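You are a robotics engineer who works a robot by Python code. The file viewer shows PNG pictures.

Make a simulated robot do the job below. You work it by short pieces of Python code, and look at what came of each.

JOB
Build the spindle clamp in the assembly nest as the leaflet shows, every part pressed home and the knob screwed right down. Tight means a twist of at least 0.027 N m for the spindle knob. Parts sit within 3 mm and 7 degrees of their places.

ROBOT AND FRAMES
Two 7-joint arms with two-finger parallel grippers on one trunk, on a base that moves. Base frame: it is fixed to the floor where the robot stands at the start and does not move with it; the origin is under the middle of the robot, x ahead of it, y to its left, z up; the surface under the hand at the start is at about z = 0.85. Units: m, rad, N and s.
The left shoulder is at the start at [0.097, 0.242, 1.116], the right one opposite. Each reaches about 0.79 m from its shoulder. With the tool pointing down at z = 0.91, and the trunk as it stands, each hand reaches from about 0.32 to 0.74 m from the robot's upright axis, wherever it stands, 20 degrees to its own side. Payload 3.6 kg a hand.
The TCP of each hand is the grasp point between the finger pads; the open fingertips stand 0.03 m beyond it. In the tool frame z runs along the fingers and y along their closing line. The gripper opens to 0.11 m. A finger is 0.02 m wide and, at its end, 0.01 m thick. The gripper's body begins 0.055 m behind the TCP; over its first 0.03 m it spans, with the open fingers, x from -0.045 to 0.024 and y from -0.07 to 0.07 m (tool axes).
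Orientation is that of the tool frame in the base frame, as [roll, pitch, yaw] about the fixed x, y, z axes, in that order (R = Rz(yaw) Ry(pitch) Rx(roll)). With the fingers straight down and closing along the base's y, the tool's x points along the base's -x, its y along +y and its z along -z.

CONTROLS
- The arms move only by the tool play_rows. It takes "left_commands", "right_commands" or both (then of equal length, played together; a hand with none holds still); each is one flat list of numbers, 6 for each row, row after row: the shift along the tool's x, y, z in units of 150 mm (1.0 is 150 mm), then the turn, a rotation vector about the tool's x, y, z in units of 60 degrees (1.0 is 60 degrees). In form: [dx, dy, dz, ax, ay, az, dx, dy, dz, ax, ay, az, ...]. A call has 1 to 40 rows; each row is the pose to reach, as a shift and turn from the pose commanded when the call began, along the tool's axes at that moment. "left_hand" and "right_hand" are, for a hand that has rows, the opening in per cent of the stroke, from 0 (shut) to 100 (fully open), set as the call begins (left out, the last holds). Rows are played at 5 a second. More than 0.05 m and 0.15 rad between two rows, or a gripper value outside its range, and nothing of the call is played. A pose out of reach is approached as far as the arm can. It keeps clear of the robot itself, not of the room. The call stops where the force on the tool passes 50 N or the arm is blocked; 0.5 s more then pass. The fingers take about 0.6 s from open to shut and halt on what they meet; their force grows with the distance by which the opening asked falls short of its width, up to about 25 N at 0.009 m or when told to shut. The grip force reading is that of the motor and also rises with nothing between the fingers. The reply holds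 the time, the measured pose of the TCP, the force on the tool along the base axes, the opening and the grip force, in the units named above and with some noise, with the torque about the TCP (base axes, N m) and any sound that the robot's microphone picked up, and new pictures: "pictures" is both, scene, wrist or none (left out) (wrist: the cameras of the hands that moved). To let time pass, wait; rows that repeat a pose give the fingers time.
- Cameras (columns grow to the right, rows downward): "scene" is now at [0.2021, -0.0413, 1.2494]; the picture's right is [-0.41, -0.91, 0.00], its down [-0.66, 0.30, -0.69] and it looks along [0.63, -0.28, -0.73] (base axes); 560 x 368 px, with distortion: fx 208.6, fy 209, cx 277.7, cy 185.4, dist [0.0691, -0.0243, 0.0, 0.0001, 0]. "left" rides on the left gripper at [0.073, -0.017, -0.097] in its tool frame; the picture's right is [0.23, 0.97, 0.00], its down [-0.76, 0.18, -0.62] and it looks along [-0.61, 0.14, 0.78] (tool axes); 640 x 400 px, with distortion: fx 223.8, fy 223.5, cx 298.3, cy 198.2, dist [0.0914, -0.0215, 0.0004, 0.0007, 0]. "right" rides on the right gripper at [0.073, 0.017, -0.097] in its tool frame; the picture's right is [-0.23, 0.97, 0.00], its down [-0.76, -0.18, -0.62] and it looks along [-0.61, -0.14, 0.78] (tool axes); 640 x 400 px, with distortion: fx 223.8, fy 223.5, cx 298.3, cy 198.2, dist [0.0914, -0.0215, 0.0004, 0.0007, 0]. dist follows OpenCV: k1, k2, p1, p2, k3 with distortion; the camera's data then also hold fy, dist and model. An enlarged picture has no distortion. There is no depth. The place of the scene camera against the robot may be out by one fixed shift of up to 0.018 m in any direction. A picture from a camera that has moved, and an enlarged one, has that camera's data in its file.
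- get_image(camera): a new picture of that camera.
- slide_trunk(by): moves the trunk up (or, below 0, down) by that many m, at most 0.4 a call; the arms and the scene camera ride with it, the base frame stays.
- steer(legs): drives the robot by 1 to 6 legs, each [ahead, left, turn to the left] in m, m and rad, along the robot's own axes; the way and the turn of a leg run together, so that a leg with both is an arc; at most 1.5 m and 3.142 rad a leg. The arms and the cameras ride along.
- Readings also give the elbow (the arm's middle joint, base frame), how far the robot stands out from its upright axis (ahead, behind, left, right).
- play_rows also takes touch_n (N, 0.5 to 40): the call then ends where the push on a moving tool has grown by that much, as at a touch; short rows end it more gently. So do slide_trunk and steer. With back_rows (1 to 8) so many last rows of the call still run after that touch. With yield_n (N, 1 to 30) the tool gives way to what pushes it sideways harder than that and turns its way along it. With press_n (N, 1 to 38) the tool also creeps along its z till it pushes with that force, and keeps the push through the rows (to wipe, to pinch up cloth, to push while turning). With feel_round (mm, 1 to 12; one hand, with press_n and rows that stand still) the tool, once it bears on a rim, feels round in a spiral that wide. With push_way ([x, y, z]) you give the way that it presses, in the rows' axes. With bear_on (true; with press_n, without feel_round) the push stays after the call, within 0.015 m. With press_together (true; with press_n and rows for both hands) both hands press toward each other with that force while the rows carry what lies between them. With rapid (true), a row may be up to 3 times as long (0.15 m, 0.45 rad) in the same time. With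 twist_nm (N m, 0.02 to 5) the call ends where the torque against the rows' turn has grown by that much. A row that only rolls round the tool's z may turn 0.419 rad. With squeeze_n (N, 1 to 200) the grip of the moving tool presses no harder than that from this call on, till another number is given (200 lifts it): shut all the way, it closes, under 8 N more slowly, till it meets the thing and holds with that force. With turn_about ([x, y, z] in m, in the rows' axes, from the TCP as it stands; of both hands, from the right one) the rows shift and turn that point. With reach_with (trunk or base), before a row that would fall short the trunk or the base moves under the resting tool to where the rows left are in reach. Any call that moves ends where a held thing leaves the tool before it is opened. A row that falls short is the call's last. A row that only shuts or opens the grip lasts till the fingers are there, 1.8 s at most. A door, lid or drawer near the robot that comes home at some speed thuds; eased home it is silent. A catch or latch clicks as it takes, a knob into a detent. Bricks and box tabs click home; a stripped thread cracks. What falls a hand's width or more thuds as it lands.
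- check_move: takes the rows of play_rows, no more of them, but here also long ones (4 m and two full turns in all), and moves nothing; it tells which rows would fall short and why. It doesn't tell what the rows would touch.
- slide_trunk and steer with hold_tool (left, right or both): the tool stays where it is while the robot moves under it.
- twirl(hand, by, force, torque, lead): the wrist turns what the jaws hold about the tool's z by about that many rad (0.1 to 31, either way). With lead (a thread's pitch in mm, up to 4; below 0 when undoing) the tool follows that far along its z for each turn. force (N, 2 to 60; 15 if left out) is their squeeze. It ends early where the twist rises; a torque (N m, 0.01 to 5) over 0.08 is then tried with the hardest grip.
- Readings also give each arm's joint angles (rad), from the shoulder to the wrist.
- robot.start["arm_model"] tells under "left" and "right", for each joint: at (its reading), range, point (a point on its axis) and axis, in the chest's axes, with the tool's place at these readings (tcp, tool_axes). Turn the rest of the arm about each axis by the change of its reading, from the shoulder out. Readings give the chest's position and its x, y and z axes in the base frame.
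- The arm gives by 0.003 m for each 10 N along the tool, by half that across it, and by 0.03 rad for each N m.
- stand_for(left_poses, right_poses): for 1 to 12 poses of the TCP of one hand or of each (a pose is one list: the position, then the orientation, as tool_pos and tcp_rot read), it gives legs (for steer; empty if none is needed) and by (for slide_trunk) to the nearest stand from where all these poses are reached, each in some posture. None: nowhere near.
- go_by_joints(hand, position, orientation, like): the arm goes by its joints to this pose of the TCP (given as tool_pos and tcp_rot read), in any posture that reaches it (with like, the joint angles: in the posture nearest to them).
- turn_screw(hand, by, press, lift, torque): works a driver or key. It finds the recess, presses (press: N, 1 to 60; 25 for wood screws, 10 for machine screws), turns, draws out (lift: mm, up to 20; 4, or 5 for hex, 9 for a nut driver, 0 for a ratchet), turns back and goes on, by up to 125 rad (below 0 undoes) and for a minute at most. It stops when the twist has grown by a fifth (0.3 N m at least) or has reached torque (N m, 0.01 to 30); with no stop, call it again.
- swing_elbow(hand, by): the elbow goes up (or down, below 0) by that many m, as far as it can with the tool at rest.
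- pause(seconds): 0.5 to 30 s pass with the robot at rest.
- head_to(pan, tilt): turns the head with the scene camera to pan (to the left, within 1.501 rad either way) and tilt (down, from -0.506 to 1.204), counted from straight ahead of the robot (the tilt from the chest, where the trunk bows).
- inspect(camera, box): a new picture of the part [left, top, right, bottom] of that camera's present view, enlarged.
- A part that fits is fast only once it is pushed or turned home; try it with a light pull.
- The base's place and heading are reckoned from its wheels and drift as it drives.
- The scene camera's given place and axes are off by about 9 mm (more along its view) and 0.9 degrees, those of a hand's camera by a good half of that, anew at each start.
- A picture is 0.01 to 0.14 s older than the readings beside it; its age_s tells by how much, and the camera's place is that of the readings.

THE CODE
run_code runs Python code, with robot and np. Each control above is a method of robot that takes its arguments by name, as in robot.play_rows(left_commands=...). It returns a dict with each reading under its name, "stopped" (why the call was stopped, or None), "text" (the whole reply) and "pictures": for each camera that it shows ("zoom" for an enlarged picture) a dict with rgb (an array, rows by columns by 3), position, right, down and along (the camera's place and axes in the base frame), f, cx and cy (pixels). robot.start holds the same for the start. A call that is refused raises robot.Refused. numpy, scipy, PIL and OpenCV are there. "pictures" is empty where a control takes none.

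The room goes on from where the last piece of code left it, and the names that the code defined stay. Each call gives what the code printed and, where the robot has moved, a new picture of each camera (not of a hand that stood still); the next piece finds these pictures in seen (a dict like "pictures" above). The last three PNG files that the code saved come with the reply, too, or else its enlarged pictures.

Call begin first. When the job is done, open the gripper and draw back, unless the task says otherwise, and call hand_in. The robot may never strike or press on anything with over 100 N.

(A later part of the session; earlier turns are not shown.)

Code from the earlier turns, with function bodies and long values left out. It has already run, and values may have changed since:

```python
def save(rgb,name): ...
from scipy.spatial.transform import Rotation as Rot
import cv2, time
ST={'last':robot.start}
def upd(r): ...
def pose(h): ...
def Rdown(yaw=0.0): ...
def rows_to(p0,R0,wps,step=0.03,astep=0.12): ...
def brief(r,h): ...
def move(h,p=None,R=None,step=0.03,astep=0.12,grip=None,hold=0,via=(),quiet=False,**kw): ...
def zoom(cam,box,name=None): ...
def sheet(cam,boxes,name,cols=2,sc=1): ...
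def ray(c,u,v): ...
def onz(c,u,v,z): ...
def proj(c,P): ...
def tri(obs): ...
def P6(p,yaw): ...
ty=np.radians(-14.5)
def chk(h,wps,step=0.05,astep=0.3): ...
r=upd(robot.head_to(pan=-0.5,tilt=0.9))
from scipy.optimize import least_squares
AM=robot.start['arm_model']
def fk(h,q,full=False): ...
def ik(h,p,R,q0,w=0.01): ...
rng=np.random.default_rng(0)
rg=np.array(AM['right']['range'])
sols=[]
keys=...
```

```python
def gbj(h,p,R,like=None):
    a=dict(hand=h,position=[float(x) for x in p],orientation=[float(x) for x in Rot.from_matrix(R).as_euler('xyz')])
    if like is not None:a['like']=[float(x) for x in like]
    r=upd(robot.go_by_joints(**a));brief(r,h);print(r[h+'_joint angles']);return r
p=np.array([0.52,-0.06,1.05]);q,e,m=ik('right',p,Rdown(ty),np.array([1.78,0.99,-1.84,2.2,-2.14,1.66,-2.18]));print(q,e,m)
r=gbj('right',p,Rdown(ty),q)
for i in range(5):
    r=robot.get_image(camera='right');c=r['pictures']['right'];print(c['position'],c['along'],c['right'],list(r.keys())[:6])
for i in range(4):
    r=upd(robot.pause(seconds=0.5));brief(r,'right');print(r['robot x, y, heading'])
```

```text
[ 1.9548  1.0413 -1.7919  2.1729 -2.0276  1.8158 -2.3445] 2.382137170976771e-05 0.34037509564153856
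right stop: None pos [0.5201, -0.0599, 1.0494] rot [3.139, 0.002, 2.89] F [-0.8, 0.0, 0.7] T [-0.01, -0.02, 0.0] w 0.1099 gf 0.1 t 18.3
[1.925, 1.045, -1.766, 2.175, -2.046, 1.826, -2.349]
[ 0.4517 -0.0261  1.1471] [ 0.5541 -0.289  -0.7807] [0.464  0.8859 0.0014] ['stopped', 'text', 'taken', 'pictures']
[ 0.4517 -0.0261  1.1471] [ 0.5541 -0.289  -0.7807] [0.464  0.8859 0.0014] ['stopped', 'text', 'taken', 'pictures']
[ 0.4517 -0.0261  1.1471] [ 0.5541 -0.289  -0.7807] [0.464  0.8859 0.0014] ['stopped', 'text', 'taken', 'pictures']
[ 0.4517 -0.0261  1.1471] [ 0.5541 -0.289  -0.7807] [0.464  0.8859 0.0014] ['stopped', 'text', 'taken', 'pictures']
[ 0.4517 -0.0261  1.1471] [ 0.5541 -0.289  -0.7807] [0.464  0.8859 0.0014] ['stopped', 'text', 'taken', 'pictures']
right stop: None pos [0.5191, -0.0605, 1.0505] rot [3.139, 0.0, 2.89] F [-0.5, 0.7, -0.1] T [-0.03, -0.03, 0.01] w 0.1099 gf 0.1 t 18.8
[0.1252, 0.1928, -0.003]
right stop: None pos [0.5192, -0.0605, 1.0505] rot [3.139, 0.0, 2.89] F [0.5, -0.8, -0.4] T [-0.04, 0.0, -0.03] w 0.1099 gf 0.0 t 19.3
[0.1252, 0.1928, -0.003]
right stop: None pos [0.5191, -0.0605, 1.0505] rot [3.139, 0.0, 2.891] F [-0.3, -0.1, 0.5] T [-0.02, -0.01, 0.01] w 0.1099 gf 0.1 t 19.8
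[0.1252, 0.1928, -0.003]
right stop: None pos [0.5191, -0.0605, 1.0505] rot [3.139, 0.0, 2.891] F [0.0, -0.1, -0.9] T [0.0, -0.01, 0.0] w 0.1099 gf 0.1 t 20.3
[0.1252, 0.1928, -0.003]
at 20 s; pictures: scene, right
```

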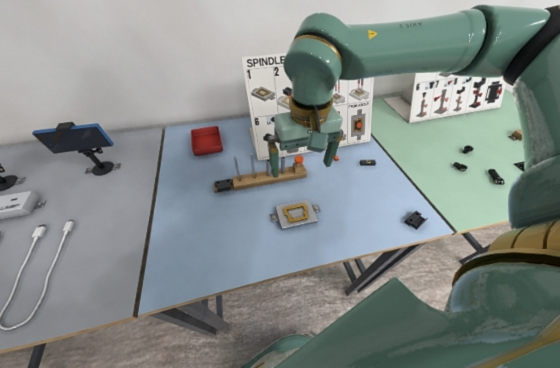

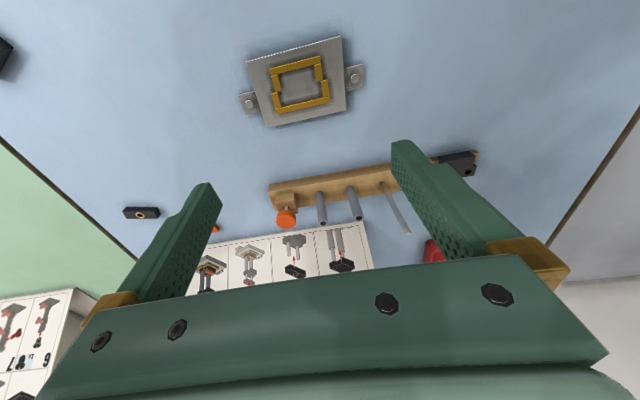

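```python
def settle(t=0.5): return upd(robot.pause(seconds=t))
def cam_nom(h):
    return robot.get_image(camera=h)['pictures'][h]
def look(h,P,half=0.04,name=None,minw=107,c=None):
    # zoom on world point P
    if c is None:c=cam_nom(h)
    uv=proj(c,P)[0];d=np.linalg.norm(np.array(P)-c['position'])
    H,W=c['rgb'].shape[:2]
    w=max(minw*W/640,2*half/d*c['f']*W/H);hh=w*H/W
    l=np.clip(uv[0]-w/2,0,W-w);t=np.clip(uv[1]-hh/2,0,H-hh)
    z=dict(zoom(h,[round(l),round(t),round(l+w),round(t+hh)],name))
    if h!='scene':
        z['tp'],z['tR']=pose(h)
    z['h']=h
    return z
c=seen['right']; NEST=onz(c,300,84,0.855);print(NEST)
views=[]
def calview(yaw,tx=0,ty_=0,d=0.085,off=(0,0)):
    R=Rdown(yaw)@Rot.from_rotvec([tx,ty_,0]).as_matrix()
    p=NEST-R@np.array([off[0],off[1],d])
    r=move('right',p,R,astep=0.14,quiet=True)
    if 'out of reach' in r['text'] or r['stopped']: print(r['stopped'],[l for l in r['text'].split('\n') if 'reach' in l])
    settle(1.0)
    z=look('right',NEST,0.04);views.append(z);print(pose('right')[0],ST['last']['right_joint angles'])
    return z
def mont(ims,name,cols=2,sc=1):
    ims=[i['rgb'] if isinstance(i,dict) else i for i in ims]
    H=max(i.shape[0] for i in ims);W=max(i.shape[1] for i in ims)
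    rows=(len(ims)+cols-1)//cols
    S=np.zeros((H*rows,W*cols,3),'uint8')
    for k,i in enumerate(ims): S[(k//cols)*H:(k//cols)*H+i.shape[0],(k%cols)*W:(k%cols)*W+i.shape[1]]=i
    if sc!=1:S=cv2.resize(S,None,fx=sc,fy=sc,interpolation=cv2.INTER_CUBIC if sc>1 else cv2.INTER_AREA)
    save(S,name)
calview(ty,d=0.11);calview(ty+0.4,d=0.09)
mont(views,'a.png',sc=1.3)
```

```text
[ 0.5094 -0.0526  0.855 ]
[ 0.5098 -0.0523  0.9653] [1.723, 1.026, -1.833, 2.196, -2.187, 1.637, -2.199]
[ 0.5104 -0.0524  0.9428] [1.721, 1.002, -1.902, 2.173, -2.197, 1.569, -2.553]
at 25 s; pictures: scene, right, a.png
```

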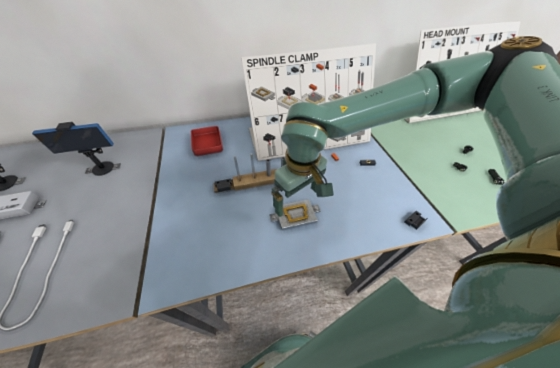

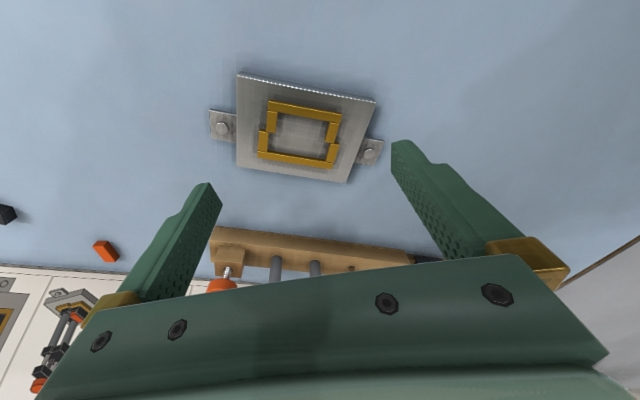

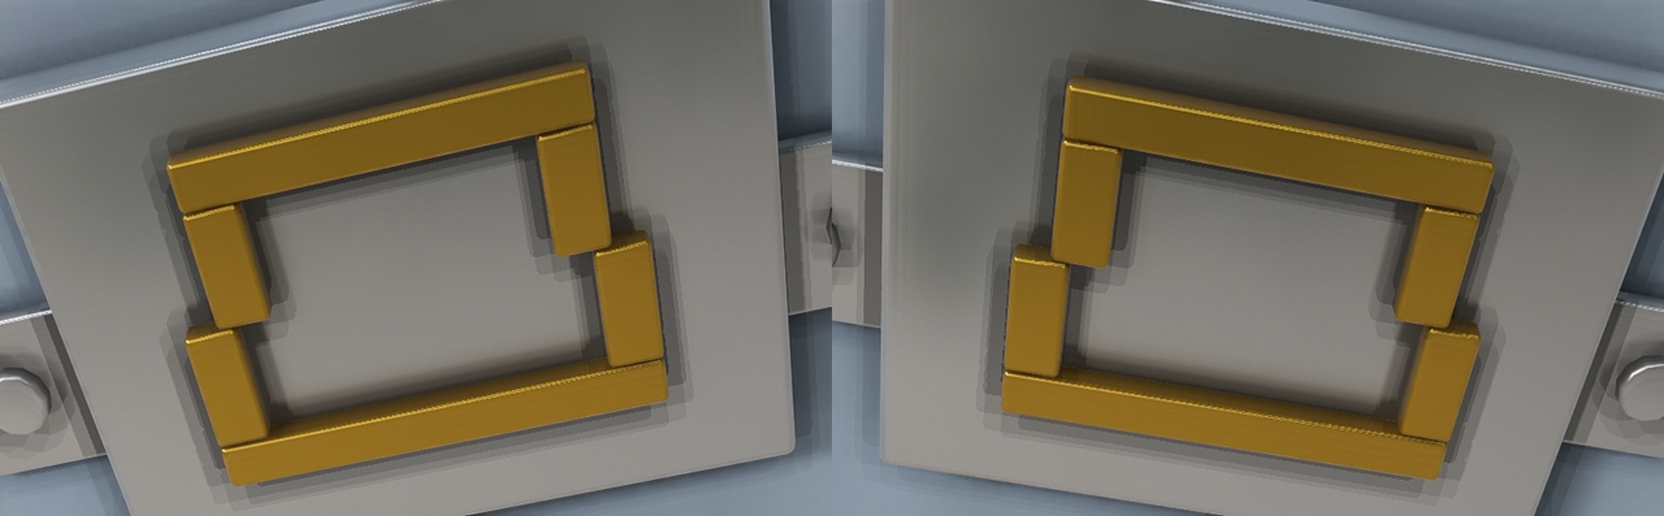

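```python
calview(ty-0.2,tx=0.3,d=0.11)
calview(ty-0.3,tx=-0.3,d=0.11)
calview(ty-0.6,ty_=-0.3,d=0.10)
calview(ty-0.8,ty_=0.3,d=0.10)
calview(ty-1.57,d=0.085)
calview(ty-1.57,d=0.16,off=(-0.05,0))
calview(ty-2.3,d=0.11,off=(0.02,0.03))
calview(ty-3.14,d=0.11)
calview(ty-3.14,d=0.16,off=(0.03,-0.04))
calview(ty-3.9,d=0.11)
mont(views,'a.png',cols=3,sc=0.7)
```

```text
[ 0.5242 -0.0245  0.9614] [1.758, 0.703, -1.899, 1.997, -2.218, 1.93, -2.028]
[ 0.4921 -0.0796  0.9601] [1.543, 1.349, -1.703, 2.323, -2.136, 1.288, -1.96]
[ 0.4892 -0.0305  0.9484] [1.625, 0.857, -1.841, 2.358, -2.674, 1.955, -1.37]
[ 0.5255 -0.0785  0.9518] [1.452, 1.14, -1.553, 1.974, -1.922, 1.592, -1.775]
[ 0.5078 -0.0524  0.9394] [1.456, 1.035, -1.602, 2.183, -2.344, 1.742, -0.686]
[ 0.523  -0.0025  1.0159] [1.625, 0.866, -1.531, 2.15, -2.244, 1.943, -0.663]
[ 0.477  -0.0376  0.9645] [1.384, 1.047, -1.459, 2.325, -2.396, 1.894, 0.075]
[ 0.5081 -0.0544  0.9655] [1.286, 1.033, -1.316, 2.201, -2.438, 1.972, 0.744]
[ 0.4703 -0.0839  1.015 ] [1.356, 1.204, -1.241, 2.361, -2.332, 2.047, 0.7]
[ 0.5115 -0.053   0.9645] [1.183, 1.012, -1.196, 2.201, -2.519, 2.054, 1.447]
at 49 s; pictures: scene, right, a.png
```

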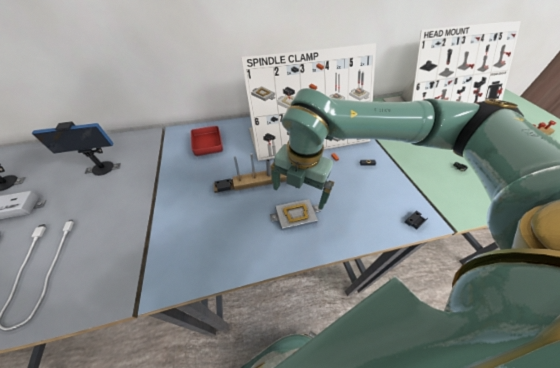

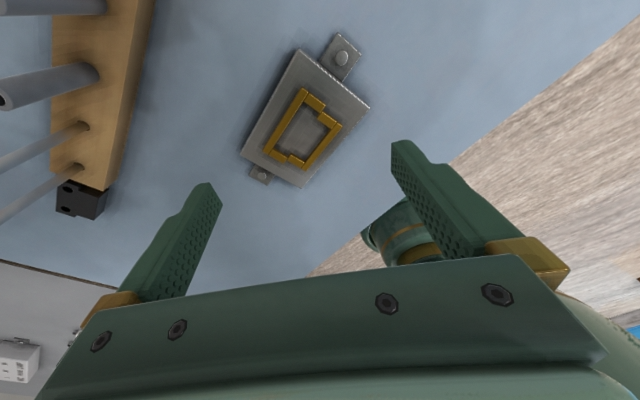

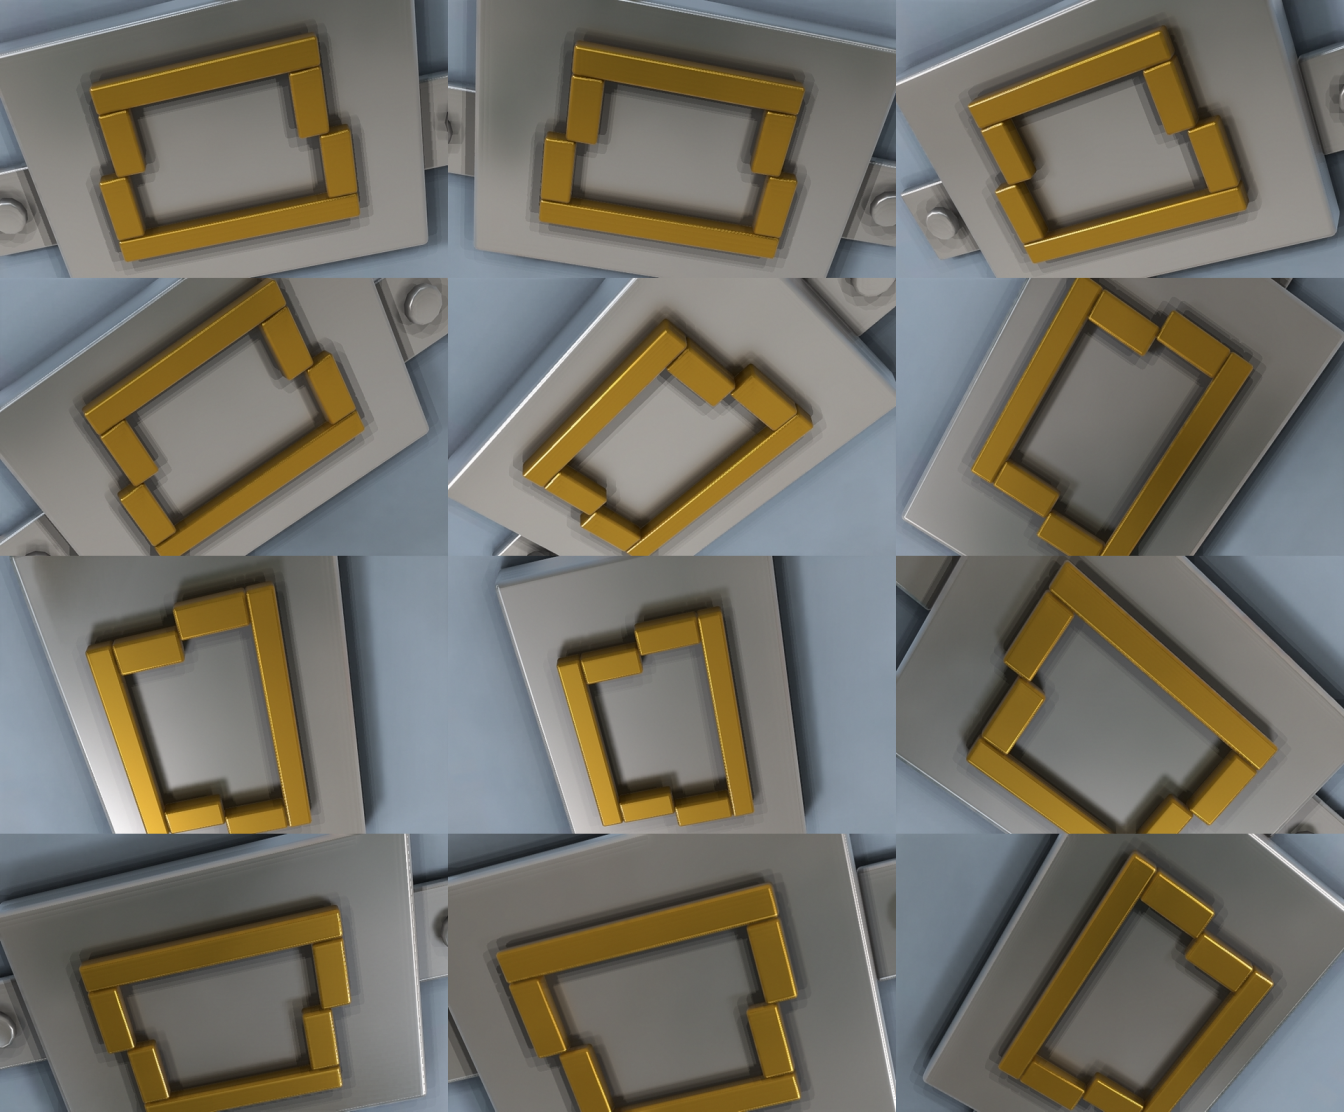

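```python
from scipy.spatial import ConvexHull
from scipy import ndimage as ndi
CAL={'right':np.zeros(7),'left':np.zeros(7),'scene':np.zeros(7)}
def corr(c,x=None):
    if x is None:x=CAL[c['h']]
    M=np.array([c['right'],c['down'],c['along']]).T
    u,_,vt=np.linalg.svd(M);M=u@vt
    M2=M@Rot.from_rotvec(x[3:6]).as_matrix()
    d=dict(c);d['position']=np.array(c['position'])+M@x[:3];d['right'],d['down'],d['along']=M2.T
    d['f']=c['f']*(1+x[6])
    if 'fy' in c:d['fy']=c['fy']*(1+x[6])
    return d
def contour_pts(score,thr,minarea=300,step=4,border=3):
    m=(score>thr).astype('uint8');lab,n=ndi.label(m)
    for i in range(1,n+1):
        if (lab==i).sum()<minarea:m[lab==i]=0
    lab,n=ndi.label(1-m)
    for i in range(1,n+1):
        if (lab==i).sum()<minarea:m[lab==i]=1
    cs,_=cv2.findContours(m,cv2.RETR_LIST,cv2.CHAIN_APPROX_NONE)
    P=np.concatenate([c[::step,0] for c in cs]).astype(float)
    H,W=m.shape;P=P[(P[:,0]>border)&(P[:,0]<W-1-border)&(P[:,1]>border)&(P[:,1]<H-1-border)]
    gy,gx=np.gradient(score);f=lambda a:ndi.map_coordinates(a,[P[:,1],P[:,0]],order=1)
    g=np.c_[f(gx),f(gy)];s=f(score);n2=(g**2).sum(1)+1e-9
    dl=-(s-thr)[:,None]*g/n2[:,None];dl=np.clip(dl,-1.2,1.2)
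    return P+dl
def sd_hull(Q,P):
    E=ConvexHull(Q).equations
    return (P@E[:,:2].T+E[:,2]).max(1)
def boxpts(lo,hi): return np.array([[x,y,z] for x in(lo[0],hi[0]) for y in(lo[1],hi[1]) for z in(lo[2],hi[2])],float)
def Rz(a): return Rot.from_euler('z',a).as_matrix()
def goldscore(rgb):
    f=cv2.GaussianBlur(rgb.astype('float32'),(0,0),0.7);return (f[...,0]-f[...,2])/(f[...,0]+f[...,2]+20)
def nest_boxes(g):
    A1,A2,W1,W2,t,h,e=g
    B=[boxpts([A1,-W1-t,-h],[A1+t,W1+t,0]),boxpts([-A2-t,-W2-t,-h],[-A2,W2+t,0])]
    for s in(1,-1):
        B+=[boxpts([e,s*W1,-h],[A1,s*(W1+t),0]),boxpts([-A2,s*W2,-h],[0,s*(W2+t),0])]
    return B
for v in views:v['pts']=contour_pts(goldscore(v['rgb']),0.3,step=6)
def res_nest(x,vs,cal=None):
    out=[]
    for v in vs:
        c=corr(v,x[:7] if cal is None else cal)
        d=np.min([sd_hull(proj(c,b@Rz(x[10]).T+x[7:10]),v['pts']) for b in nest_boxes(x[11:18])],0)
        out.append(d)
    return out
x0=np.r_[np.zeros(7),NEST,ty,0.018,0.018,0.025,0.02,0.006,0.004,0]
def ff(x,wf=1e4): return np.r_[np.concatenate(res_nest(x,views)),x[6]*wf]
s=least_squares(ff,x0,loss='soft_l1',f_scale=3,x_scale=0.001)
s=least_squares(ff,s.x,loss='soft_l1',f_scale=1,x_scale=0.001)
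print(s.x*1000,np.degrees(s.x[10]));print([round(float(np.sqrt(np.mean(r**2))),2) for r in res_nest(s.x,views)])
s2=least_squares(ff,s.x,loss='soft_l1',f_scale=1,x_scale=0.001,args=(0,))
print(s2.x*1000,np.degrees(s2.x[10]));print([round(float(np.sqrt(np.mean(r**2))),2) for r in res_nest(s2.x,views)])
```

```text
[  -0.6852   -8.7       0.458   -11.2353   -0.9313   15.7166    0.0952  503.8532  -50.9447  862.3254 -279.4309   17.3991   16.1151   25.4444   20.365
    6.4172   -4.0599    0.3911] -16.010212936116652
[2.33, 4.07, 3.73, 8.22, 4.89, 2.3, 4.03, 1.93, 4.44, 1.75, 2.41, 2.57]
[  -0.8243   -7.368    -3.2078   -3.9205   -0.3108   15.3981   23.0657  503.8565  -50.9512  862.3157 -279.1141   17.3697   16.0994   25.3789   20.3254
    6.4386   -3.9727    0.3684] -15.992061227320326
[2.26, 4.27, 3.78, 8.2, 4.97, 2.35, 4.0, 1.78, 4.13, 1.75, 2.27, 2.58]
at 49 s; pictures: none, as the robot has not moved
```

```python
x=s.x.copy()
ims=[]
for i,v in enumerate(views):
    def f(d):
        y=x.copy();y[7:9]+=d[:2];y[10]+=d[2];y[9]+=d[3];return res_nest(y,[v])[0]
    t=least_squares(f,np.zeros(4),loss='soft_l1',x_scale=0.001)
    t2=least_squares(lambda d:f(np.r_[d,0]),np.zeros(3),loss='soft_l1',x_scale=0.001)
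    Rc=np.array([v['right'],v['down'],v['along']]).T
    print(i,(t2.x*1000).round(2),np.sqrt(np.mean(t2.fun**2)).round(2),(t.x*1000).round(2),np.sqrt(np.mean(t.fun**2)).round(2),v['tR'].T@(v['position']-v['tp']),v['f'],v['cx'],v['cy'])
    im=v['rgb'].copy();c=corr(v,x[:7])
    for b in nest_boxes(x[11:18]):
        Q=proj(c,b@Rz(x[10]).T+x[7:10]);cv2.polylines(im,[(Q[ConvexHull(Q).vertices]*16).astype('int32')],True,(255,0,0),1,cv2.LINE_AA,4)
    for p in v['pts']:cv2.circle(im,(int(p[0]*16),int(p[1]*16)),16,(0,0,255),-1,cv2.LINE_AA,4)
    ims.append(im)
mont([ims[i] for i in(1,3,4,8)],'a.png')
```

```text
0 [ 0.08  0.37 -2.27] 1.99 [ 0.18  0.29 -2.28 -0.26] 1.97 [ 0.0733  0.0172 -0.0955] 1104.5 324.0 567.7
1 [ 0.57 -0.58 -3.13] 2.13 [ 0.1  -0.61 -3.02  0.89] 1.96 [ 0.0735  0.0162 -0.0982] 1011.4 314.8 499.1
2 [-0.07 -0.29 13.1 ] 3.31 [ 0.05 -0.63 10.79 -0.68] 3.39 [ 0.0738  0.0181 -0.0968] 1112.6 316.6 572.9
3 [-1.86  0.79 -4.72] 1.63 [-1.33  0.86 -5.03 -1.06] 1.49 [ 0.0752  0.016  -0.0951] 1103.2 314.3 548.3
4 [-0.44 -0.58 11.54] 4.65 [-0.44 -0.57 11.52  0.01] 4.66 [ 0.0727  0.0166 -0.0983] 1055.9 310.1 530.7
5 [0.1  0.09 0.26] 2.16 [0.24 0.48 1.28 1.88] 1.84 [ 0.0736  0.0164 -0.0975] 1079.0 321.4 540.5
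6 [ 0.66  0.82 -2.12] 1.58 [ 0.69  0.88 -2.02  0.2 ] 1.59 [ 0.0734  0.0174 -0.0971] 990.5 312.8 484.2
7 [ 0.07 -0.23 -0.81] 1.73 [0.3  0.36 0.03 1.3 ] 1.66 [ 0.0736  0.0165 -0.0961] 1341.1 265.7 499.3
8 [-0.41 -0.88 -3.82] 1.8 [-0.41 -0.88 -3.82 -0.01] 1.8 [ 0.0693  0.0172 -0.0967] 1090.6 179.8 723.8
9 [ 0.13  0.2  -2.87] 1.55 [ 0.25  0.13 -2.9   0.3 ] 1.53 [ 0.0715  0.0173 -0.0966] 1104.5 333.7 577.4
10 [ 0.11  0.28 -0.3 ] 2.0 [ 0.16  0.17 -0.52  0.47] 2.04 [ 0.0725  0.0168 -0.0969] 1371.0 587.4 881.1
11 [-0.44 -0.12 -0.17] 1.75 [-0.66  0.32  0.36 -1.34] 1.5 [ 0.071   0.02   -0.0962] 1104.5 324.0 565.4
at 49 s; pictures: a.png
```

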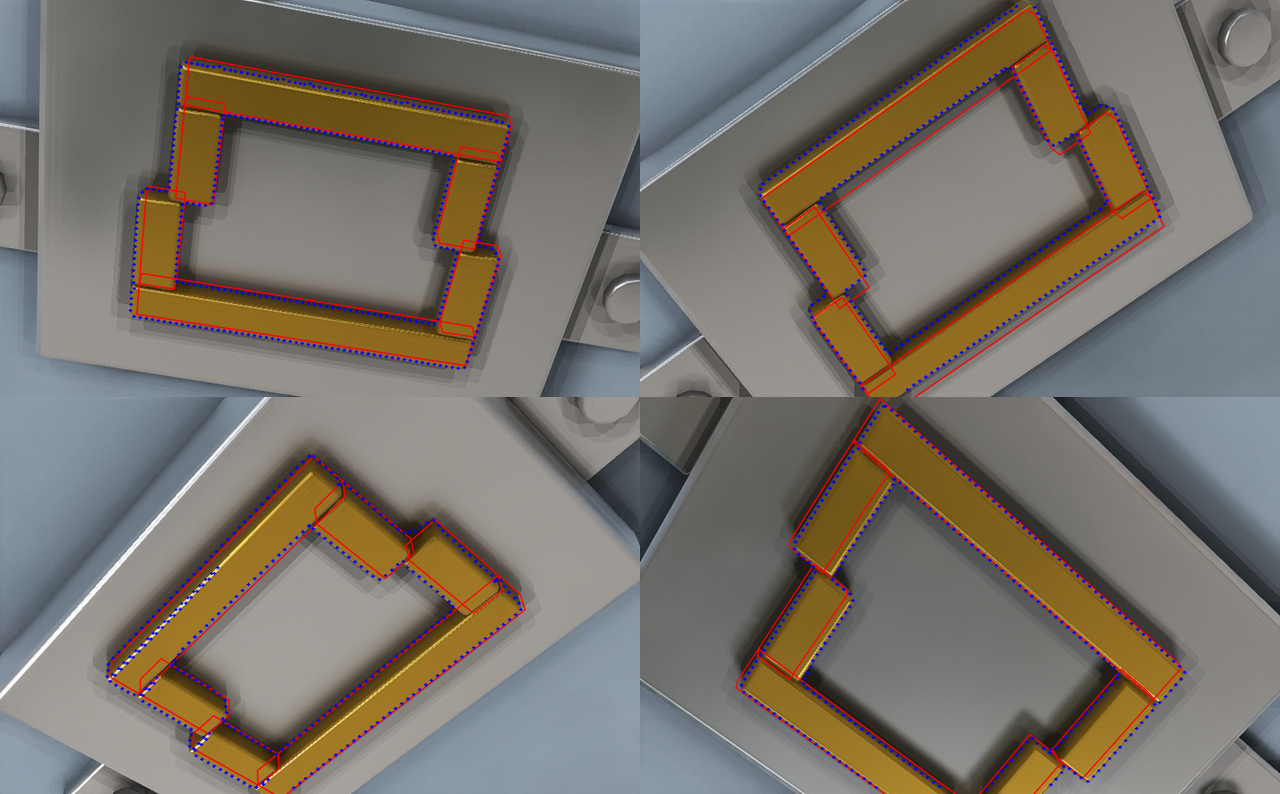

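```python
c0=robot.start['pictures']['right'];tp0=np.array(robot.start['right_tool_pos']);tR0=Rot.from_euler('xyz',robot.start['right_tcp_rot']).as_matrix()
CM=tR0.T@np.array([c0['right'],c0['down'],c0['along']]).T;CP=tR0.T@(c0['position']-tp0);print(CM,CP)
def fromtool(v):
    d=dict(v);d['position']=v['tp']+v['tR']@np.array([0.073,0.017,-0.097]);d['right'],d['down'],d['along']=(v['tR']@CM).T;return d
vt=[fromtool(v) for v in views]
def ff2(x,wf=1e4): return np.r_[np.concatenate(res_nest(x,vt)),x[6]*wf]
s3=least_squares(ff2,s.x,loss='soft_l1',f_scale=1,x_scale=0.001)
print(s3.x*1000,np.degrees(s3.x[10]));print([round(float(np.sqrt(np.mean(r**2))),2) for r in res_nest(s3.x,vt)])
def rel(r,h='right'):
    c=r['pictures'][h];tp=np.array(r[h+'_tool_pos']);tR=Rot.from_euler('xyz',r[h+'_tcp_rot']).as_matrix()
    return tR.T@(c['position']-tp)
r=move('right',NEST+[0,0,0.11],Rdown(ty-2.3),astep=0.14,pictures='wrist');print(rel(r),r['pictures']['right']['position'])
for i in range(6):
    r=settle(0.5);c=cam_nom('right');tp,tR=pose('right');print(r['clock'],tp,r['right_tcp_rot'],c['position'],tR.T@(c['position']-tp),r['robot x, y, heading'],r['chest position'])
```

```text
[[-0.2278 -0.7619 -0.6063]
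 [ 0.9737 -0.1786 -0.1414]
 [-0.0006 -0.6226  0.7825]] [ 0.0736  0.0189 -0.0974]
[   0.921    -4.9241    4.6518   11.2391   -4.2875    5.8594   -0.0295  505.1473  -50.8825  861.8719 -273.0488   16.9605   15.666    25.0077   20.0058
    6.6563   -3.4843    0.5162] -15.644541016854719
[2.4, 3.16, 5.55, 2.5, 4.84, 3.61, 3.34, 2.05, 5.72, 3.03, 2.21, 6.46]
right stop: None pos [0.5086, -0.0513, 0.965] rot [-3.141, 0.006, 0.596] F [-0.5, 0.9, -0.4] T [-0.01, 0.01, -0.03] w 0.1099 gf 0.0 t 51.6
[ 0.0714  0.0157 -0.097 ] [ 0.577  -0.0239  1.0616]
52.1 [ 0.5085 -0.0512  0.9651] [-3.14, 0.006, 0.592] [ 0.5789 -0.0255  1.0607] [ 0.0722  0.0178 -0.0961] [0.1252, 0.1928, -0.003] [0.1689, 0.1909, 1.2187]
52.6 [ 0.5084 -0.0512  0.965 ] [-3.14, 0.006, 0.59] [ 0.5789 -0.0256  1.0606] [ 0.0722  0.0178 -0.0961] [0.1252, 0.1928, -0.003] [0.1689, 0.1909, 1.2187]
53.1 [ 0.5084 -0.0512  0.9651] [-3.14, 0.006, 0.59] [ 0.5789 -0.0256  1.0606] [ 0.0722  0.0178 -0.096 ] [0.1252, 0.1928, -0.003] [0.1689, 0.1909, 1.2187]
53.6 [ 0.5084 -0.0512  0.9651] [-3.14, 0.006, 0.59] [ 0.5789 -0.0256  1.0606] [ 0.0722  0.0178 -0.096 ] [0.1252, 0.1928, -0.003] [0.1689, 0.1909, 1.2187]
54.1 [ 0.5084 -0.0512  0.9651] [-3.14, 0.006, 0.59] [ 0.5789 -0.0256  1.0606] [ 0.0722  0.0178 -0.096 ] [0.1252, 0.1928, -0.003] [0.1689, 0.1909, 1.2187]
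54.6 [ 0.5084 -0.0512  0.9651] [-3.14, 0.006, 0.59] [ 0.5789 -0.0256  1.0606] [ 0.0722  0.0178 -0.096 ] [0.1252, 0.1928, -0.003] [0.1689, 0.1909, 1.2187]
at 55 s; pictures: scene, right
```

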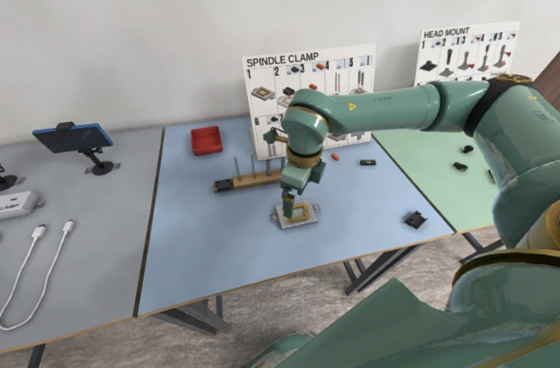

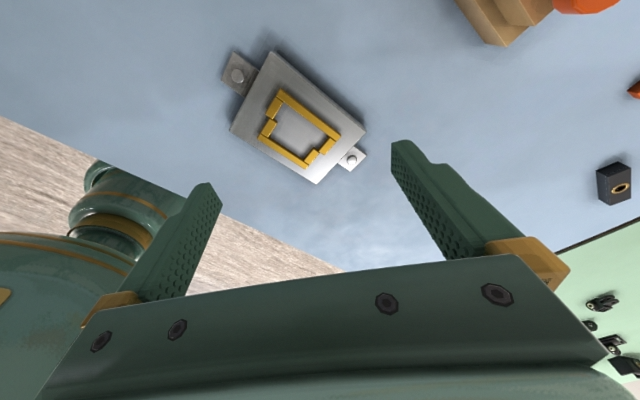

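```python
def sd_round(c,pts3,rad,P):
    # silhouette signed distance (px) of convex hull of pts3 grown by rad
    Q=proj(c,pts3);dep=np.mean((pts3-c['position'])@c['along'])
    hv=Q[ConvexHull(Q).vertices];A=hv;B=np.roll(hv,-1,0);D=B-A;L2=(D**2).sum(1)+1e-12
    rel_=P[:,None]-A[None];t=np.clip((rel_*D).sum(2)/L2,0,1)
    dist=np.sqrt(((rel_-t[...,None]*D)**2).sum(2).min(1))
    inside=((D[None,:,0]*rel_[...,1]-D[None,:,1]*rel_[...,0])>=0).all(1)
    return np.where(inside,-dist,dist)-rad*c['f']/dep
def rbox(lo,hi,r):
    lo,hi=np.minimum(lo,hi),np.maximum(lo,hi);return boxpts(lo+r,hi-r)
def nest_boxes(g,r=0.0006):
    A1,A2,W1,W2,t,h,e=g
    B=[rbox([A1,-W1-t,-r],[A1+t,W1+t,h],r),rbox([-A2-t,-W2-t,-r],[-A2,W2+t,h],r)]
    for s in(1,-1):
        B+=[rbox([e,s*W1,-r],[A1+2*r,s*(W1+t),h],r),rbox([-A2-2*r,s*W2,-r],[0,s*(W2+t),h],r)]
    return B
def gold_pts(v):
    sc=goldscore(v['rgb']);P=contour_pts(sc,0.3,step=8)
    g=ndi.maximum_filter(v['rgb'][...,2],7)
    return P[g[P[:,1].round().astype(int),P[:,0].round().astype(int)]<185]
def nest_sd(c,P,pos,yaw,g):
    return np.min([sd_round(c,b@Rz(yaw).T+pos,0.0006,P) for b in nest_boxes(g)],0)
G=np.array([0.017,0.0157,0.025,0.020,0.0066,0.004,0.0005])
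def raw(h,rows,**kw):
    rows=np.atleast_2d(np.array(rows,float));rows=rows/np.array([.15,.15,.15,np.pi/3,np.pi/3,np.pi/3])
    return upd(robot.play_rows(**{h+'_commands':[float(x) for x in rows.ravel()]},**kw))
cum=np.zeros(3);log=[]
Rt=Rdown(ty-2.3)
for d in [(0,0,0),(0.001,0,0),(0.001,0,0),(0,0.002,0),(-0.002,0,0),(0,0,0.01),(0,-0.002,0),(0.02,0,0),(-0.02,0,-0.01),(0,0,0)]:
    raw('right',[list(d)+[0,0,0]]*2);cum+=d;settle(0.5)
    z=look('right',NEST+[-0.005,0,0.008],0.042);z['pts']=gold_pts(z);z['cum']=cum.copy();z['q']=ST['last']['right_joint angles'];z['fk']=fk('right',z['q']);log.append(z)
for z in log:
    c=dict(z);c.update({k:log[0][k] for k in('position','right','down','along')})
    t=least_squares(lambda y:nest_sd(c,z['pts'],y[:3],y[3],G),np.r_[0.505,-0.051,0.862,-0.275],loss='soft_l1',x_scale=0.001)
    z['est']=t.x
    print('cmd',(z['cum']*1e3).round(1),'img',(-Rt.T@(t.x[:3]-log[0]['est'][:3])*1e3).round(2),round(t.x[3],4),'tool',(Rt.T@(z['tp']-log[0]['tp'])*1e3).round(1),'cam',(Rt.T@(z['position']-log[0]['position'])*1e3).round(1),'fk',(Rt.T@(z['fk'][0]-log[0]['fk'][0])*1e3).round(1),np.sqrt(np.mean(t.fun**2)).round(2),(Rot.from_matrix(Rt.T@z['tR']).as_rotvec()*1e3).round(0),(Rt.T@z['along']*1e3).round(0))
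```

```text
cmd [0. 0. 0.] img [0. 0. 0.] -0.2692 tool [0. 0. 0.] cam [0. 0. 0.] fk [0. 0. 0.] 1.56 [ 2. -6. -1.] [-610. -142.  780.]
cmd [1. 0. 0.] img [-0.03 -0.03  0.07] -0.2686 tool [0. 0. 0.] cam [0. 0. 0.] fk [0. 0. 0.] 1.55 [ 2. -6. -1.] [-610. -142.  780.]
cmd [2. 0. 0.] img [-7.71 -0.58 -0.93] -0.2847 tool [ 0.6 -0.6  0.6] cam [ 2.1 -1.2 -1.8] fk [ 1.2 -0.1  0.3] 20.37 [ 2. -6. -1.] [-612. -141.  778.]
cmd [2. 2. 0.] img [ 1.85  1.78 -0.02] -0.2681 tool [1.9 2.7 0.1] cam [ 1.7  0.9 -1. ] fk [ 1.9  1.3 -0.1] 1.54 [ 2. -6. -1.] [-612. -141.  778.]
cmd [0. 2. 0.] img [-0.79  1.79  0.09] -0.2671 tool [-1.6  2.8  0.1] cam [-1.1  0.8 -0.9] fk [-1.   1.6  0.1] 1.56 [ 2. -6. -1.] [-611. -141.  779.]
cmd [ 0.  2. 10.] img [-0.49  1.39 10.04] -0.2683 tool [-1.1  0.9  9.2] cam [-0.2  1.7  7.3] fk [-0.6  1.  10.2] 1.62 [ 2. -6. -1.] [-610. -142.  780.]
cmd [ 0.  0. 10.] img [-1.09 -0.13 10.58] -0.2673 tool [-0.6  0.3  9.8] cam [-1.5 -1.4  8.8] fk [-1.3 -0.1 10.8] 1.58 [ 2. -6. -1.] [-611. -141.  779.]
cmd [20.  0. 10.] img [19.09 -0.68  9.94] -0.27 tool [18.4  0.4  8.7] cam [18.  -2.3  9.4] fk [19.2 -0.6 10.1] 1.17 [ 2. -6. -1.] [-611. -142.  779.]
cmd [0. 0. 0.] img [-1.04 -0.4   0.26] -0.2682 tool [-1.2 -0.4 -0.1] cam [-1.6 -0.9 -1.4] fk [-0.9 -0.6 -0.1] 1.59 [ 2. -6. -1.] [-610. -143.  780.]
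cmd [0. 0. 0.] img [-0.92 -0.38  0.12] -0.2687 tool [-1.1 -0.5 -0.1] cam [-1.5 -0.9 -1.3] fk [-1.2 -0.9  0.5] 1.56 [ 2. -6. -1.] [-610. -143.  779.]
at 66 s; pictures: scene, 141_zoom.png, 145_zoom.png, 149_zoom.png
```

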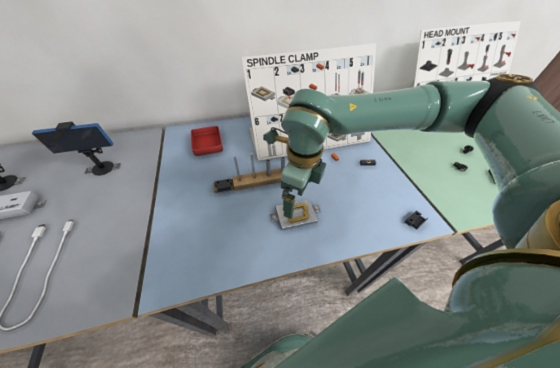

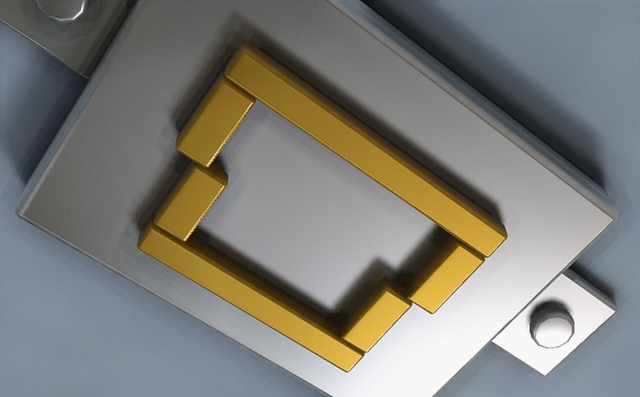

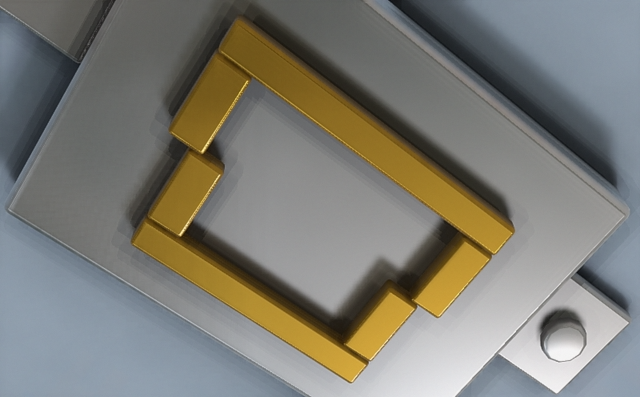

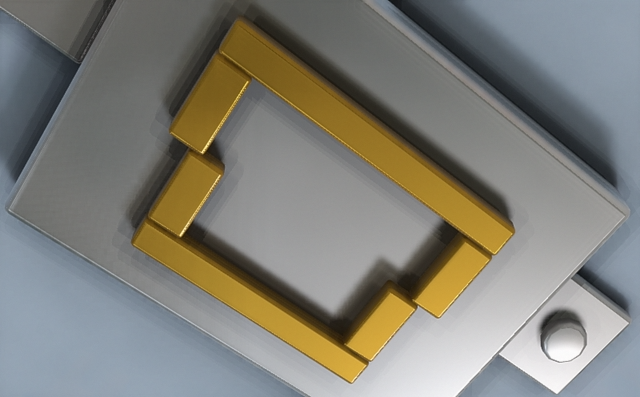

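```python
qs=[[1.723, 1.026, -1.833, 2.196, -2.187, 1.637, -2.199],[1.721, 1.002, -1.902, 2.173, -2.197, 1.569, -2.553],[1.758, 0.703, -1.899, 1.997, -2.218, 1.93, -2.028],[1.543, 1.349, -1.703, 2.323, -2.136, 1.288, -1.96],[1.625, 0.857, -1.841, 2.358, -2.674, 1.955, -1.37],[1.452, 1.14, -1.553, 1.974, -1.922, 1.592, -1.775],[1.456, 1.035, -1.602, 2.183, -2.344, 1.742, -0.686],[1.625, 0.866, -1.531, 2.15, -2.244, 1.943, -0.663],[1.384, 1.047, -1.459, 2.325, -2.396, 1.894, 0.075],[1.286, 1.033, -1.316, 2.201, -2.438, 1.972, 0.744],[1.356, 1.204, -1.241, 2.361, -2.332, 2.047, 0.7],[1.183, 1.012, -1.196, 2.201, -2.519, 2.054, 1.447]]
for v,q in zip(views,qs):v['q']=q
allv=views+[log[0],log[5],log[7]]
CP=np.array([0.073,0.017,-0.097])
Ms=[v['tR'].T@np.array([v['right'],v['down'],v['along']]).T for v in allv]
CM=Rot.from_matrix(np.array(Ms)).mean().as_matrix();print(CM)
for v,M in zip(allv,Ms):
    P,R=fk('right',v['q']);v['fk']=(P,R)
    Rc=np.array([v['right'],v['down'],v['along']]).T@CM.T
    print(((v['tp']-P)*1e3).round(1),((v['position']-Rc@CP-P)*1e3).round(1),(Rot.from_matrix(v['tR']@R.T).as_rotvec()*1e3).round(1),(Rot.from_matrix(Rc@R.T).as_rotvec()*1e3).round(1))
```

```text
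[[-0.2274 -0.7616 -0.6068]
 [ 0.9738 -0.1777 -0.142 ]
 [ 0.0003 -0.6232  0.7821]]
[1.7 0.7 1.3] [ 1.5  0.8 -0.1] [ 0.4 -0.5  1.7] [-0.4 -2.   0. ]
[ 1.5  0.7 -1.1] [1.2 0.1 0.3] [-0.7  1.1 -0.1] [-0.3 -0.4  2.9]
[ 1.3 -1.   0.6] [0.8 0.1 0.2] [ 1.1  0.7 -1.4] [-0.2  1.8 -2.5]
[ 2.  -0.3  0.6] [-0.   0.8 -1.5] [-1.6  0.1  1. ] [ 1.7 -1.1 -0.1]
[ 0.7  0.3 -1.4] [ 0.1 -0.  -0.1] [ 0.8 -0.1  2.7] [-0.3  1.2  1.1]
[ 2.2  0.3 -0.3] [1.2 0.3 0.4] [ 0.6 -0.3 -0.9] [0.1 2.1 1.5]
[ 1.   0.7 -1.8] [ 1.3  0.9 -1.6] [ 0.3 -1.3  1.8] [-1.1 -0.2  1. ]
[1.7 0.3 0.2] [ 1.5  1.  -0.6] [1.2 0.2 1.4] [ 0.8 -0.7  1.5]
[ 2.5  1.3 -1.5] [-0.6 -0.9 -1.8] [-1.1  1.2  1.3] [-2.3  1.1  0.3]
[ 1.3  0.2 -0.6] [-0.1  0.4 -1.1] [0.1 2.  2.2] [0.4 0.7 1.1]
[ 0.8  0.2 -0.2] [ 0.1  0.4 -0.1] [ 0.1  0.2 -1.2] [-0.4  2.   0.3]
[ 3.   0.6 -1.2] [-0.8  0.8 -2. ] [-0.2  1.6 -1.2] [0.9 2.  0.8]
[ 1.2  0.9 -1. ] [ 1.3 -0.1 -2.2] [0.2 2.9 0.6] [1.4 0.8 0.6]
[0.7 0.6 0. ] [ 2.  -0.5  0.7] [-0.6  1.  -0. ] [-0.4 -1.3 -0.3]
[ 1.1 -0.4  0.4] [-0.8  0.5 -1.4] [0.  2.6 0.6] [0.1 1.6 0.5]
at 66 s; pictures: none, as the robot has not moved
```

```python
CH={'c':np.array(ST['last']['chest position']),'C':np.array(ST['last']['chest axes']).T}
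print(CH)
def fk(h,q,full=False):
    m=AM[h];R=np.eye(3);t=np.zeros(3);pts=[]
    for i in range(7):
        a=np.array(m['axis'][i]);p=np.array(m['point'][i]);Q=Rot.from_rotvec(a/np.linalg.norm(a)*(q[i]-m['at'][i])).as_matrix()
        pts.append(R@p+t);t=t+R@(p-Q@p);R=R@Q
    C,c=CH['C'],CH['c']
    P=c+C@(R@np.array(m['tcp'])+t);RR=Rot.from_matrix(C@R@np.array(m['tool_axes']).T).as_matrix()
    return (P,RR,[c+C@p for p in pts]) if full else (P,RR)
def camtool(v):
    Rc=np.array([v['right'],v['down'],v['along']]).T@CM.T;return v['position']-Rc@CP,Rc
FB=np.mean([(v['tp']+camtool(v)[0])/2-fk('right',v['q'])[0] for v in allv],0)
FR=Rot.from_matrix([X@fk('right',v['q'])[1].T for v in allv for X in(v['tR'],camtool(v)[1])]).mean().as_matrix()
print(FB,Rot.from_matrix(FR).as_rotvec())
def fuse(v):
    P,R=fk('right',v['q']);pc,Rc=camtool(v)
    v['P']=0.5*(P+FB)+0.25*(v['tp']+pc);v['R']=Rot.from_matrix([FR@R,Rc,v['tR']]).mean().as_matrix()
for v in allv: fuse(v);v['pts']=gold_pts(v)
def mkcam(v,P=None,R=None,cal=None):
    # calibrated camera for tool pose P,R
    cal=CAL['right'] if cal is None else cal
    P=v['P'] if P is None else P;R=v['R'] if R is None else R
    M=R@CM@Rot.from_rotvec(cal[3:6]).as_matrix()
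    d={k:v[k] for k in('f','cx','cy','fy','dist','rgb') if k in v};d['position']=P+R@(CP+cal[:3]);d['right'],d['down'],d['along']=M.T
    d['f']=v['f']*(1+cal[6])
    if 'fy' in v:d['fy']=v['fy']*(1+cal[6])
    return d
N=len(allv)
def resBA(x,wf):
    out=[]
    for i,v in enumerate(allv):
        e=x[18+6*i:24+6*i];c=mkcam(v,v['P']+e[:3],Rot.from_rotvec(e[3:]).as_matrix()@v['R'],x[:7])
        r=nest_sd(c,v['pts'],x[7:10],x[10],x[11:18]);r=np.sign(r)*np.sqrt(2*(np.sqrt(1+r**2)-1))
        out+=[r/2.0,e[:3]/0.0004,e[3:]/0.0008]
    out+=[x[:3]/0.004,x[3:6]/0.008,[x[6]*wf]]
    return np.concatenate(out)
import scipy.sparse as sp
def spars():
    rows=[]
    for i,v in enumerate(allv):
        m=np.zeros((len(v['pts'])+6,18+6*N),bool);m[:,:18]=1;m[:,18+6*i:24+6*i]=1;rows.append(m)
    m=np.zeros((7,18+6*N),bool);m[:,:7]=1;rows.append(m);return np.vstack(rows)
from scipy.optimize._numdiff import approx_derivative,group_columns
Sp=sp.csr_matrix(spars());grp=group_columns(Sp)
def jac(x,wf): return approx_derivative(resBA,x,method='2-point',abs_step=1e-6,sparsity=(Sp,grp),args=(wf,)).toarray()
x0=np.r_[np.zeros(7),0.5045,-0.051,0.862,-0.275,G,np.zeros(6*N)]
t0=time.time()
for wf in(1e4,100):
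    sb=least_squares(resBA,x0,jac=jac,x_scale=0.001,args=(wf,),max_nfev=40);x0=sb.x
    cov=np.linalg.inv(sb.jac.T@sb.jac)
    print((sb.x[:18]*1e3).round(2),np.degrees(sb.x[10]),sb.cost,time.time()-t0);print((np.sqrt(np.diag(cov))[:18]*1e3).round(2));print((sb.x[18:].reshape(-1,6)*1e3).std(0))
    if wf==1e4:xa=sb.x.copy()
```

```text
{'c': array([0.1689, 0.1909, 1.2187]), 'C': array([[ 0.9927, -0.0008,  0.121 ],
       [ 0.0008,  1.    ,  0.0001],
       [-0.121 ,  0.    ,  0.9927]])}
[ 0.0011  0.0003 -0.0006] [0.     0.0006 0.0006]
[   3.56   -0.57   11.9   -15.47   11.63   -6.04    0.01  504.5   -51.3   863.88 -257.28   16.42   15.54   24.41   19.52    6.52    3.6     0.03] -14.74092084035282 2126.9839201691293 38.781121015548706
[0.48 0.47 1.06 1.95 2.84 3.29 0.1  0.12 0.12 0.69 4.05 0.09 0.09 0.11 0.09 0.04 0.09 0.08]
[1.2686 0.5111 0.4594 0.3755 0.5269 0.3605]
[   4.59   -0.34   10.1   -10.75   11.35   -5.6    22.4   504.49  -51.28  863.73 -258.03   16.29   15.41   24.2    19.33    6.48    3.54    0.02] -14.783953055519499 2117.3947223654045 54.4421124458313
[0.44 0.48 1.09 2.19 2.77 3.27 3.79 0.12 0.12 0.69 4.   0.1  0.09 0.12 0.1  0.04 0.09 0.07]
[1.2055 0.5273 0.3963 0.3724 0.4808 0.3722]
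at 66 s; pictures: none, as the robot has not moved
```

```python
def rep(x):
    for i,v in enumerate(allv):
        e=x[18+6*i:24+6*i];c=mkcam(v,v['P']+e[:3],Rot.from_rotvec(e[3:]).as_matrix()@v['R'],x[:7])
        r=nest_sd(c,v['pts'],x[7:10],x[10],x[11:18]);print(i,(e*1e3).round(1),np.sqrt(np.mean(r**2)).round(2),np.median(abs(r)).round(2))
rep(xa)
x0=np.r_[0,-0.002,0.003,np.zeros(4),0.5045,-0.051,0.862,-0.275,G,np.zeros(6*N)]
for i,v in enumerate(allv):
    best=None
    for dx in(-0.004,0,0.004):
        for dy in(-0.004,0,0.004):
            t=least_squares(lambda e:nest_sd(mkcam(v,v['P']+np.r_[e,0],v['R'],x0[:7]),v['pts'][::3],x0[7:10],x0[10],G),[dx,dy],x_scale=0.001,loss='soft_l1',max_nfev=15)
            if best is None or t.cost<best.cost:best=t
    x0[18+6*i:20+6*i]=best.x
for wf in(1e4,100):
    sb=least_squares(resBA,x0,jac=jac,x_scale=0.001,args=(wf,),max_nfev=30);x0=sb.x
    cov=np.linalg.inv(sb.jac.T@sb.jac)
    print((sb.x[:18]*1e3).round(2),np.degrees(sb.x[10]),sb.cost);print((np.sqrt(np.diag(cov))[:18]*1e3).round(2));print((sb.x[18:].reshape(-1,6)*1e3).std(0))
    if wf==1e4:xa=sb.x.copy()
rep(xa)
```

```text
0 [-0.6 -0.2 -0.1  0.1  0.1 -0.2] 1.71 1.24
1 [-0.5 -0.2  0.2 -0.2  0.   0. ] 1.68 1.13
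2 [ 3.6 -0.9  1.  -0.8 -1.   1. ] 15.09 9.2
3 [-0.   0.3 -0.1  0.1  0.1  0.1] 1.15 0.69
4 [-0.3 -0.   0.1  0.5 -0.  -0.8] 4.7 1.29
5 [-1.1  0.5 -0.1  0.2  0.4 -0.2] 1.69 1.21
6 [-0.2  0.4  0.1 -0.1  0.1  0.1] 1.76 1.09
7 [-0.7  0.7 -1.2  0.8  0.2 -0.2] 2.06 1.21
8 [ 0.9 -0.8 -0.1 -0.4 -0.4  0.1] 1.77 1.13
9 [ 0.6 -0.2 -0.5 -0.2 -0.3  0. ] 1.31 0.87
10 [-2.6  0.6 -0.1  0.3  1.6  0.4] 18.24 4.93
11 [-0.1 -0.8  0.2 -0.3  0.  -0.1] 1.61 1.38
12 [ 0.4  0.4  0.4  0.2 -0.1  0.2] 1.51 1.02
13 [ 0.6  0.3  0.   0.1 -0.2  0.2] 1.53 1.19
14 [ 0.2  0.4  0.1  0.1 -0.2  0.3] 1.17 0.68
[   4.08    0.49    5.45   -1.59    1.99    7.57   -0.    504.58  -51.03  863.06 -272.46   16.97   15.99   25.22   20.17    6.68    3.87    0.12] -15.610868093322441 776.9013900540432
[0.48 0.48 1.08 1.83 2.81 3.25 0.1  0.13 0.12 0.69 3.99 0.09 0.09 0.11 0.09 0.04 0.1  0.07]
[0.2986 0.1747 0.388  0.1515 0.1266 0.3114]
[   4.06    0.49    5.47   -1.66    1.99    7.57   -0.32  504.58  -51.03  863.06 -272.46   16.97   15.99   25.22   20.18    6.68    3.87    0.12] -15.610762142406012 776.8824830054576
[0.51 0.48 1.13 2.05 2.81 3.25 4.03 0.13 0.12 0.69 3.99 0.1  0.09 0.12 0.1  0.04 0.1  0.07]
[0.2991 0.1749 0.3881 0.1517 0.1266 0.3108]
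0 [ 0.3 -0.2  0.2 -0.1 -0.2  0. ] 1.73 1.46
1 [ 0.1  0.  -0.  -0.2 -0.1  0.2] 1.72 1.24
2 [-0.2  0.3  0.8  0.2  0.1 -1. ] 3.74 1.68
3 [ 0.5 -0.2  0.2 -0.2 -0.2  0. ] 1.22 0.8
4 [ 0.2  0.   0.1  0.2 -0.1 -0.4] 4.53 1.01
5 [-0.4 -0.1 -0.6 -0.1  0.1 -0.1] 1.74 1.05
6 [-0.   0.2 -0.4 -0.3  0.   0.1] 1.98 0.64
7 [-0.1  0.3 -0.4  0.3 -0.  -0. ] 1.82 1.3
8 [-0.4 -0.2 -0.4 -0.2  0.1  0.2] 1.83 1.01
9 [ 0.   0.1 -0.3 -0.   0.   0.2] 1.34 0.87
10 [-0.1 -0.2 -0.3 -0.1 -0.1 -0.1] 1.81 1.17
11 [-0.3 -0.1  0.3  0.1  0.   0. ] 1.63 0.99
12 [-0.   0.2  0.6  0.1  0.1  0.2] 1.53 1.0
13 [ 0.3  0.   0.1  0.  -0.1  0.2] 1.55 1.11
14 [ 0.6  0.3  0.2 -0.  -0.2  0.2] 1.15 0.57
at 66 s; pictures: none, as the robot has not moved
```

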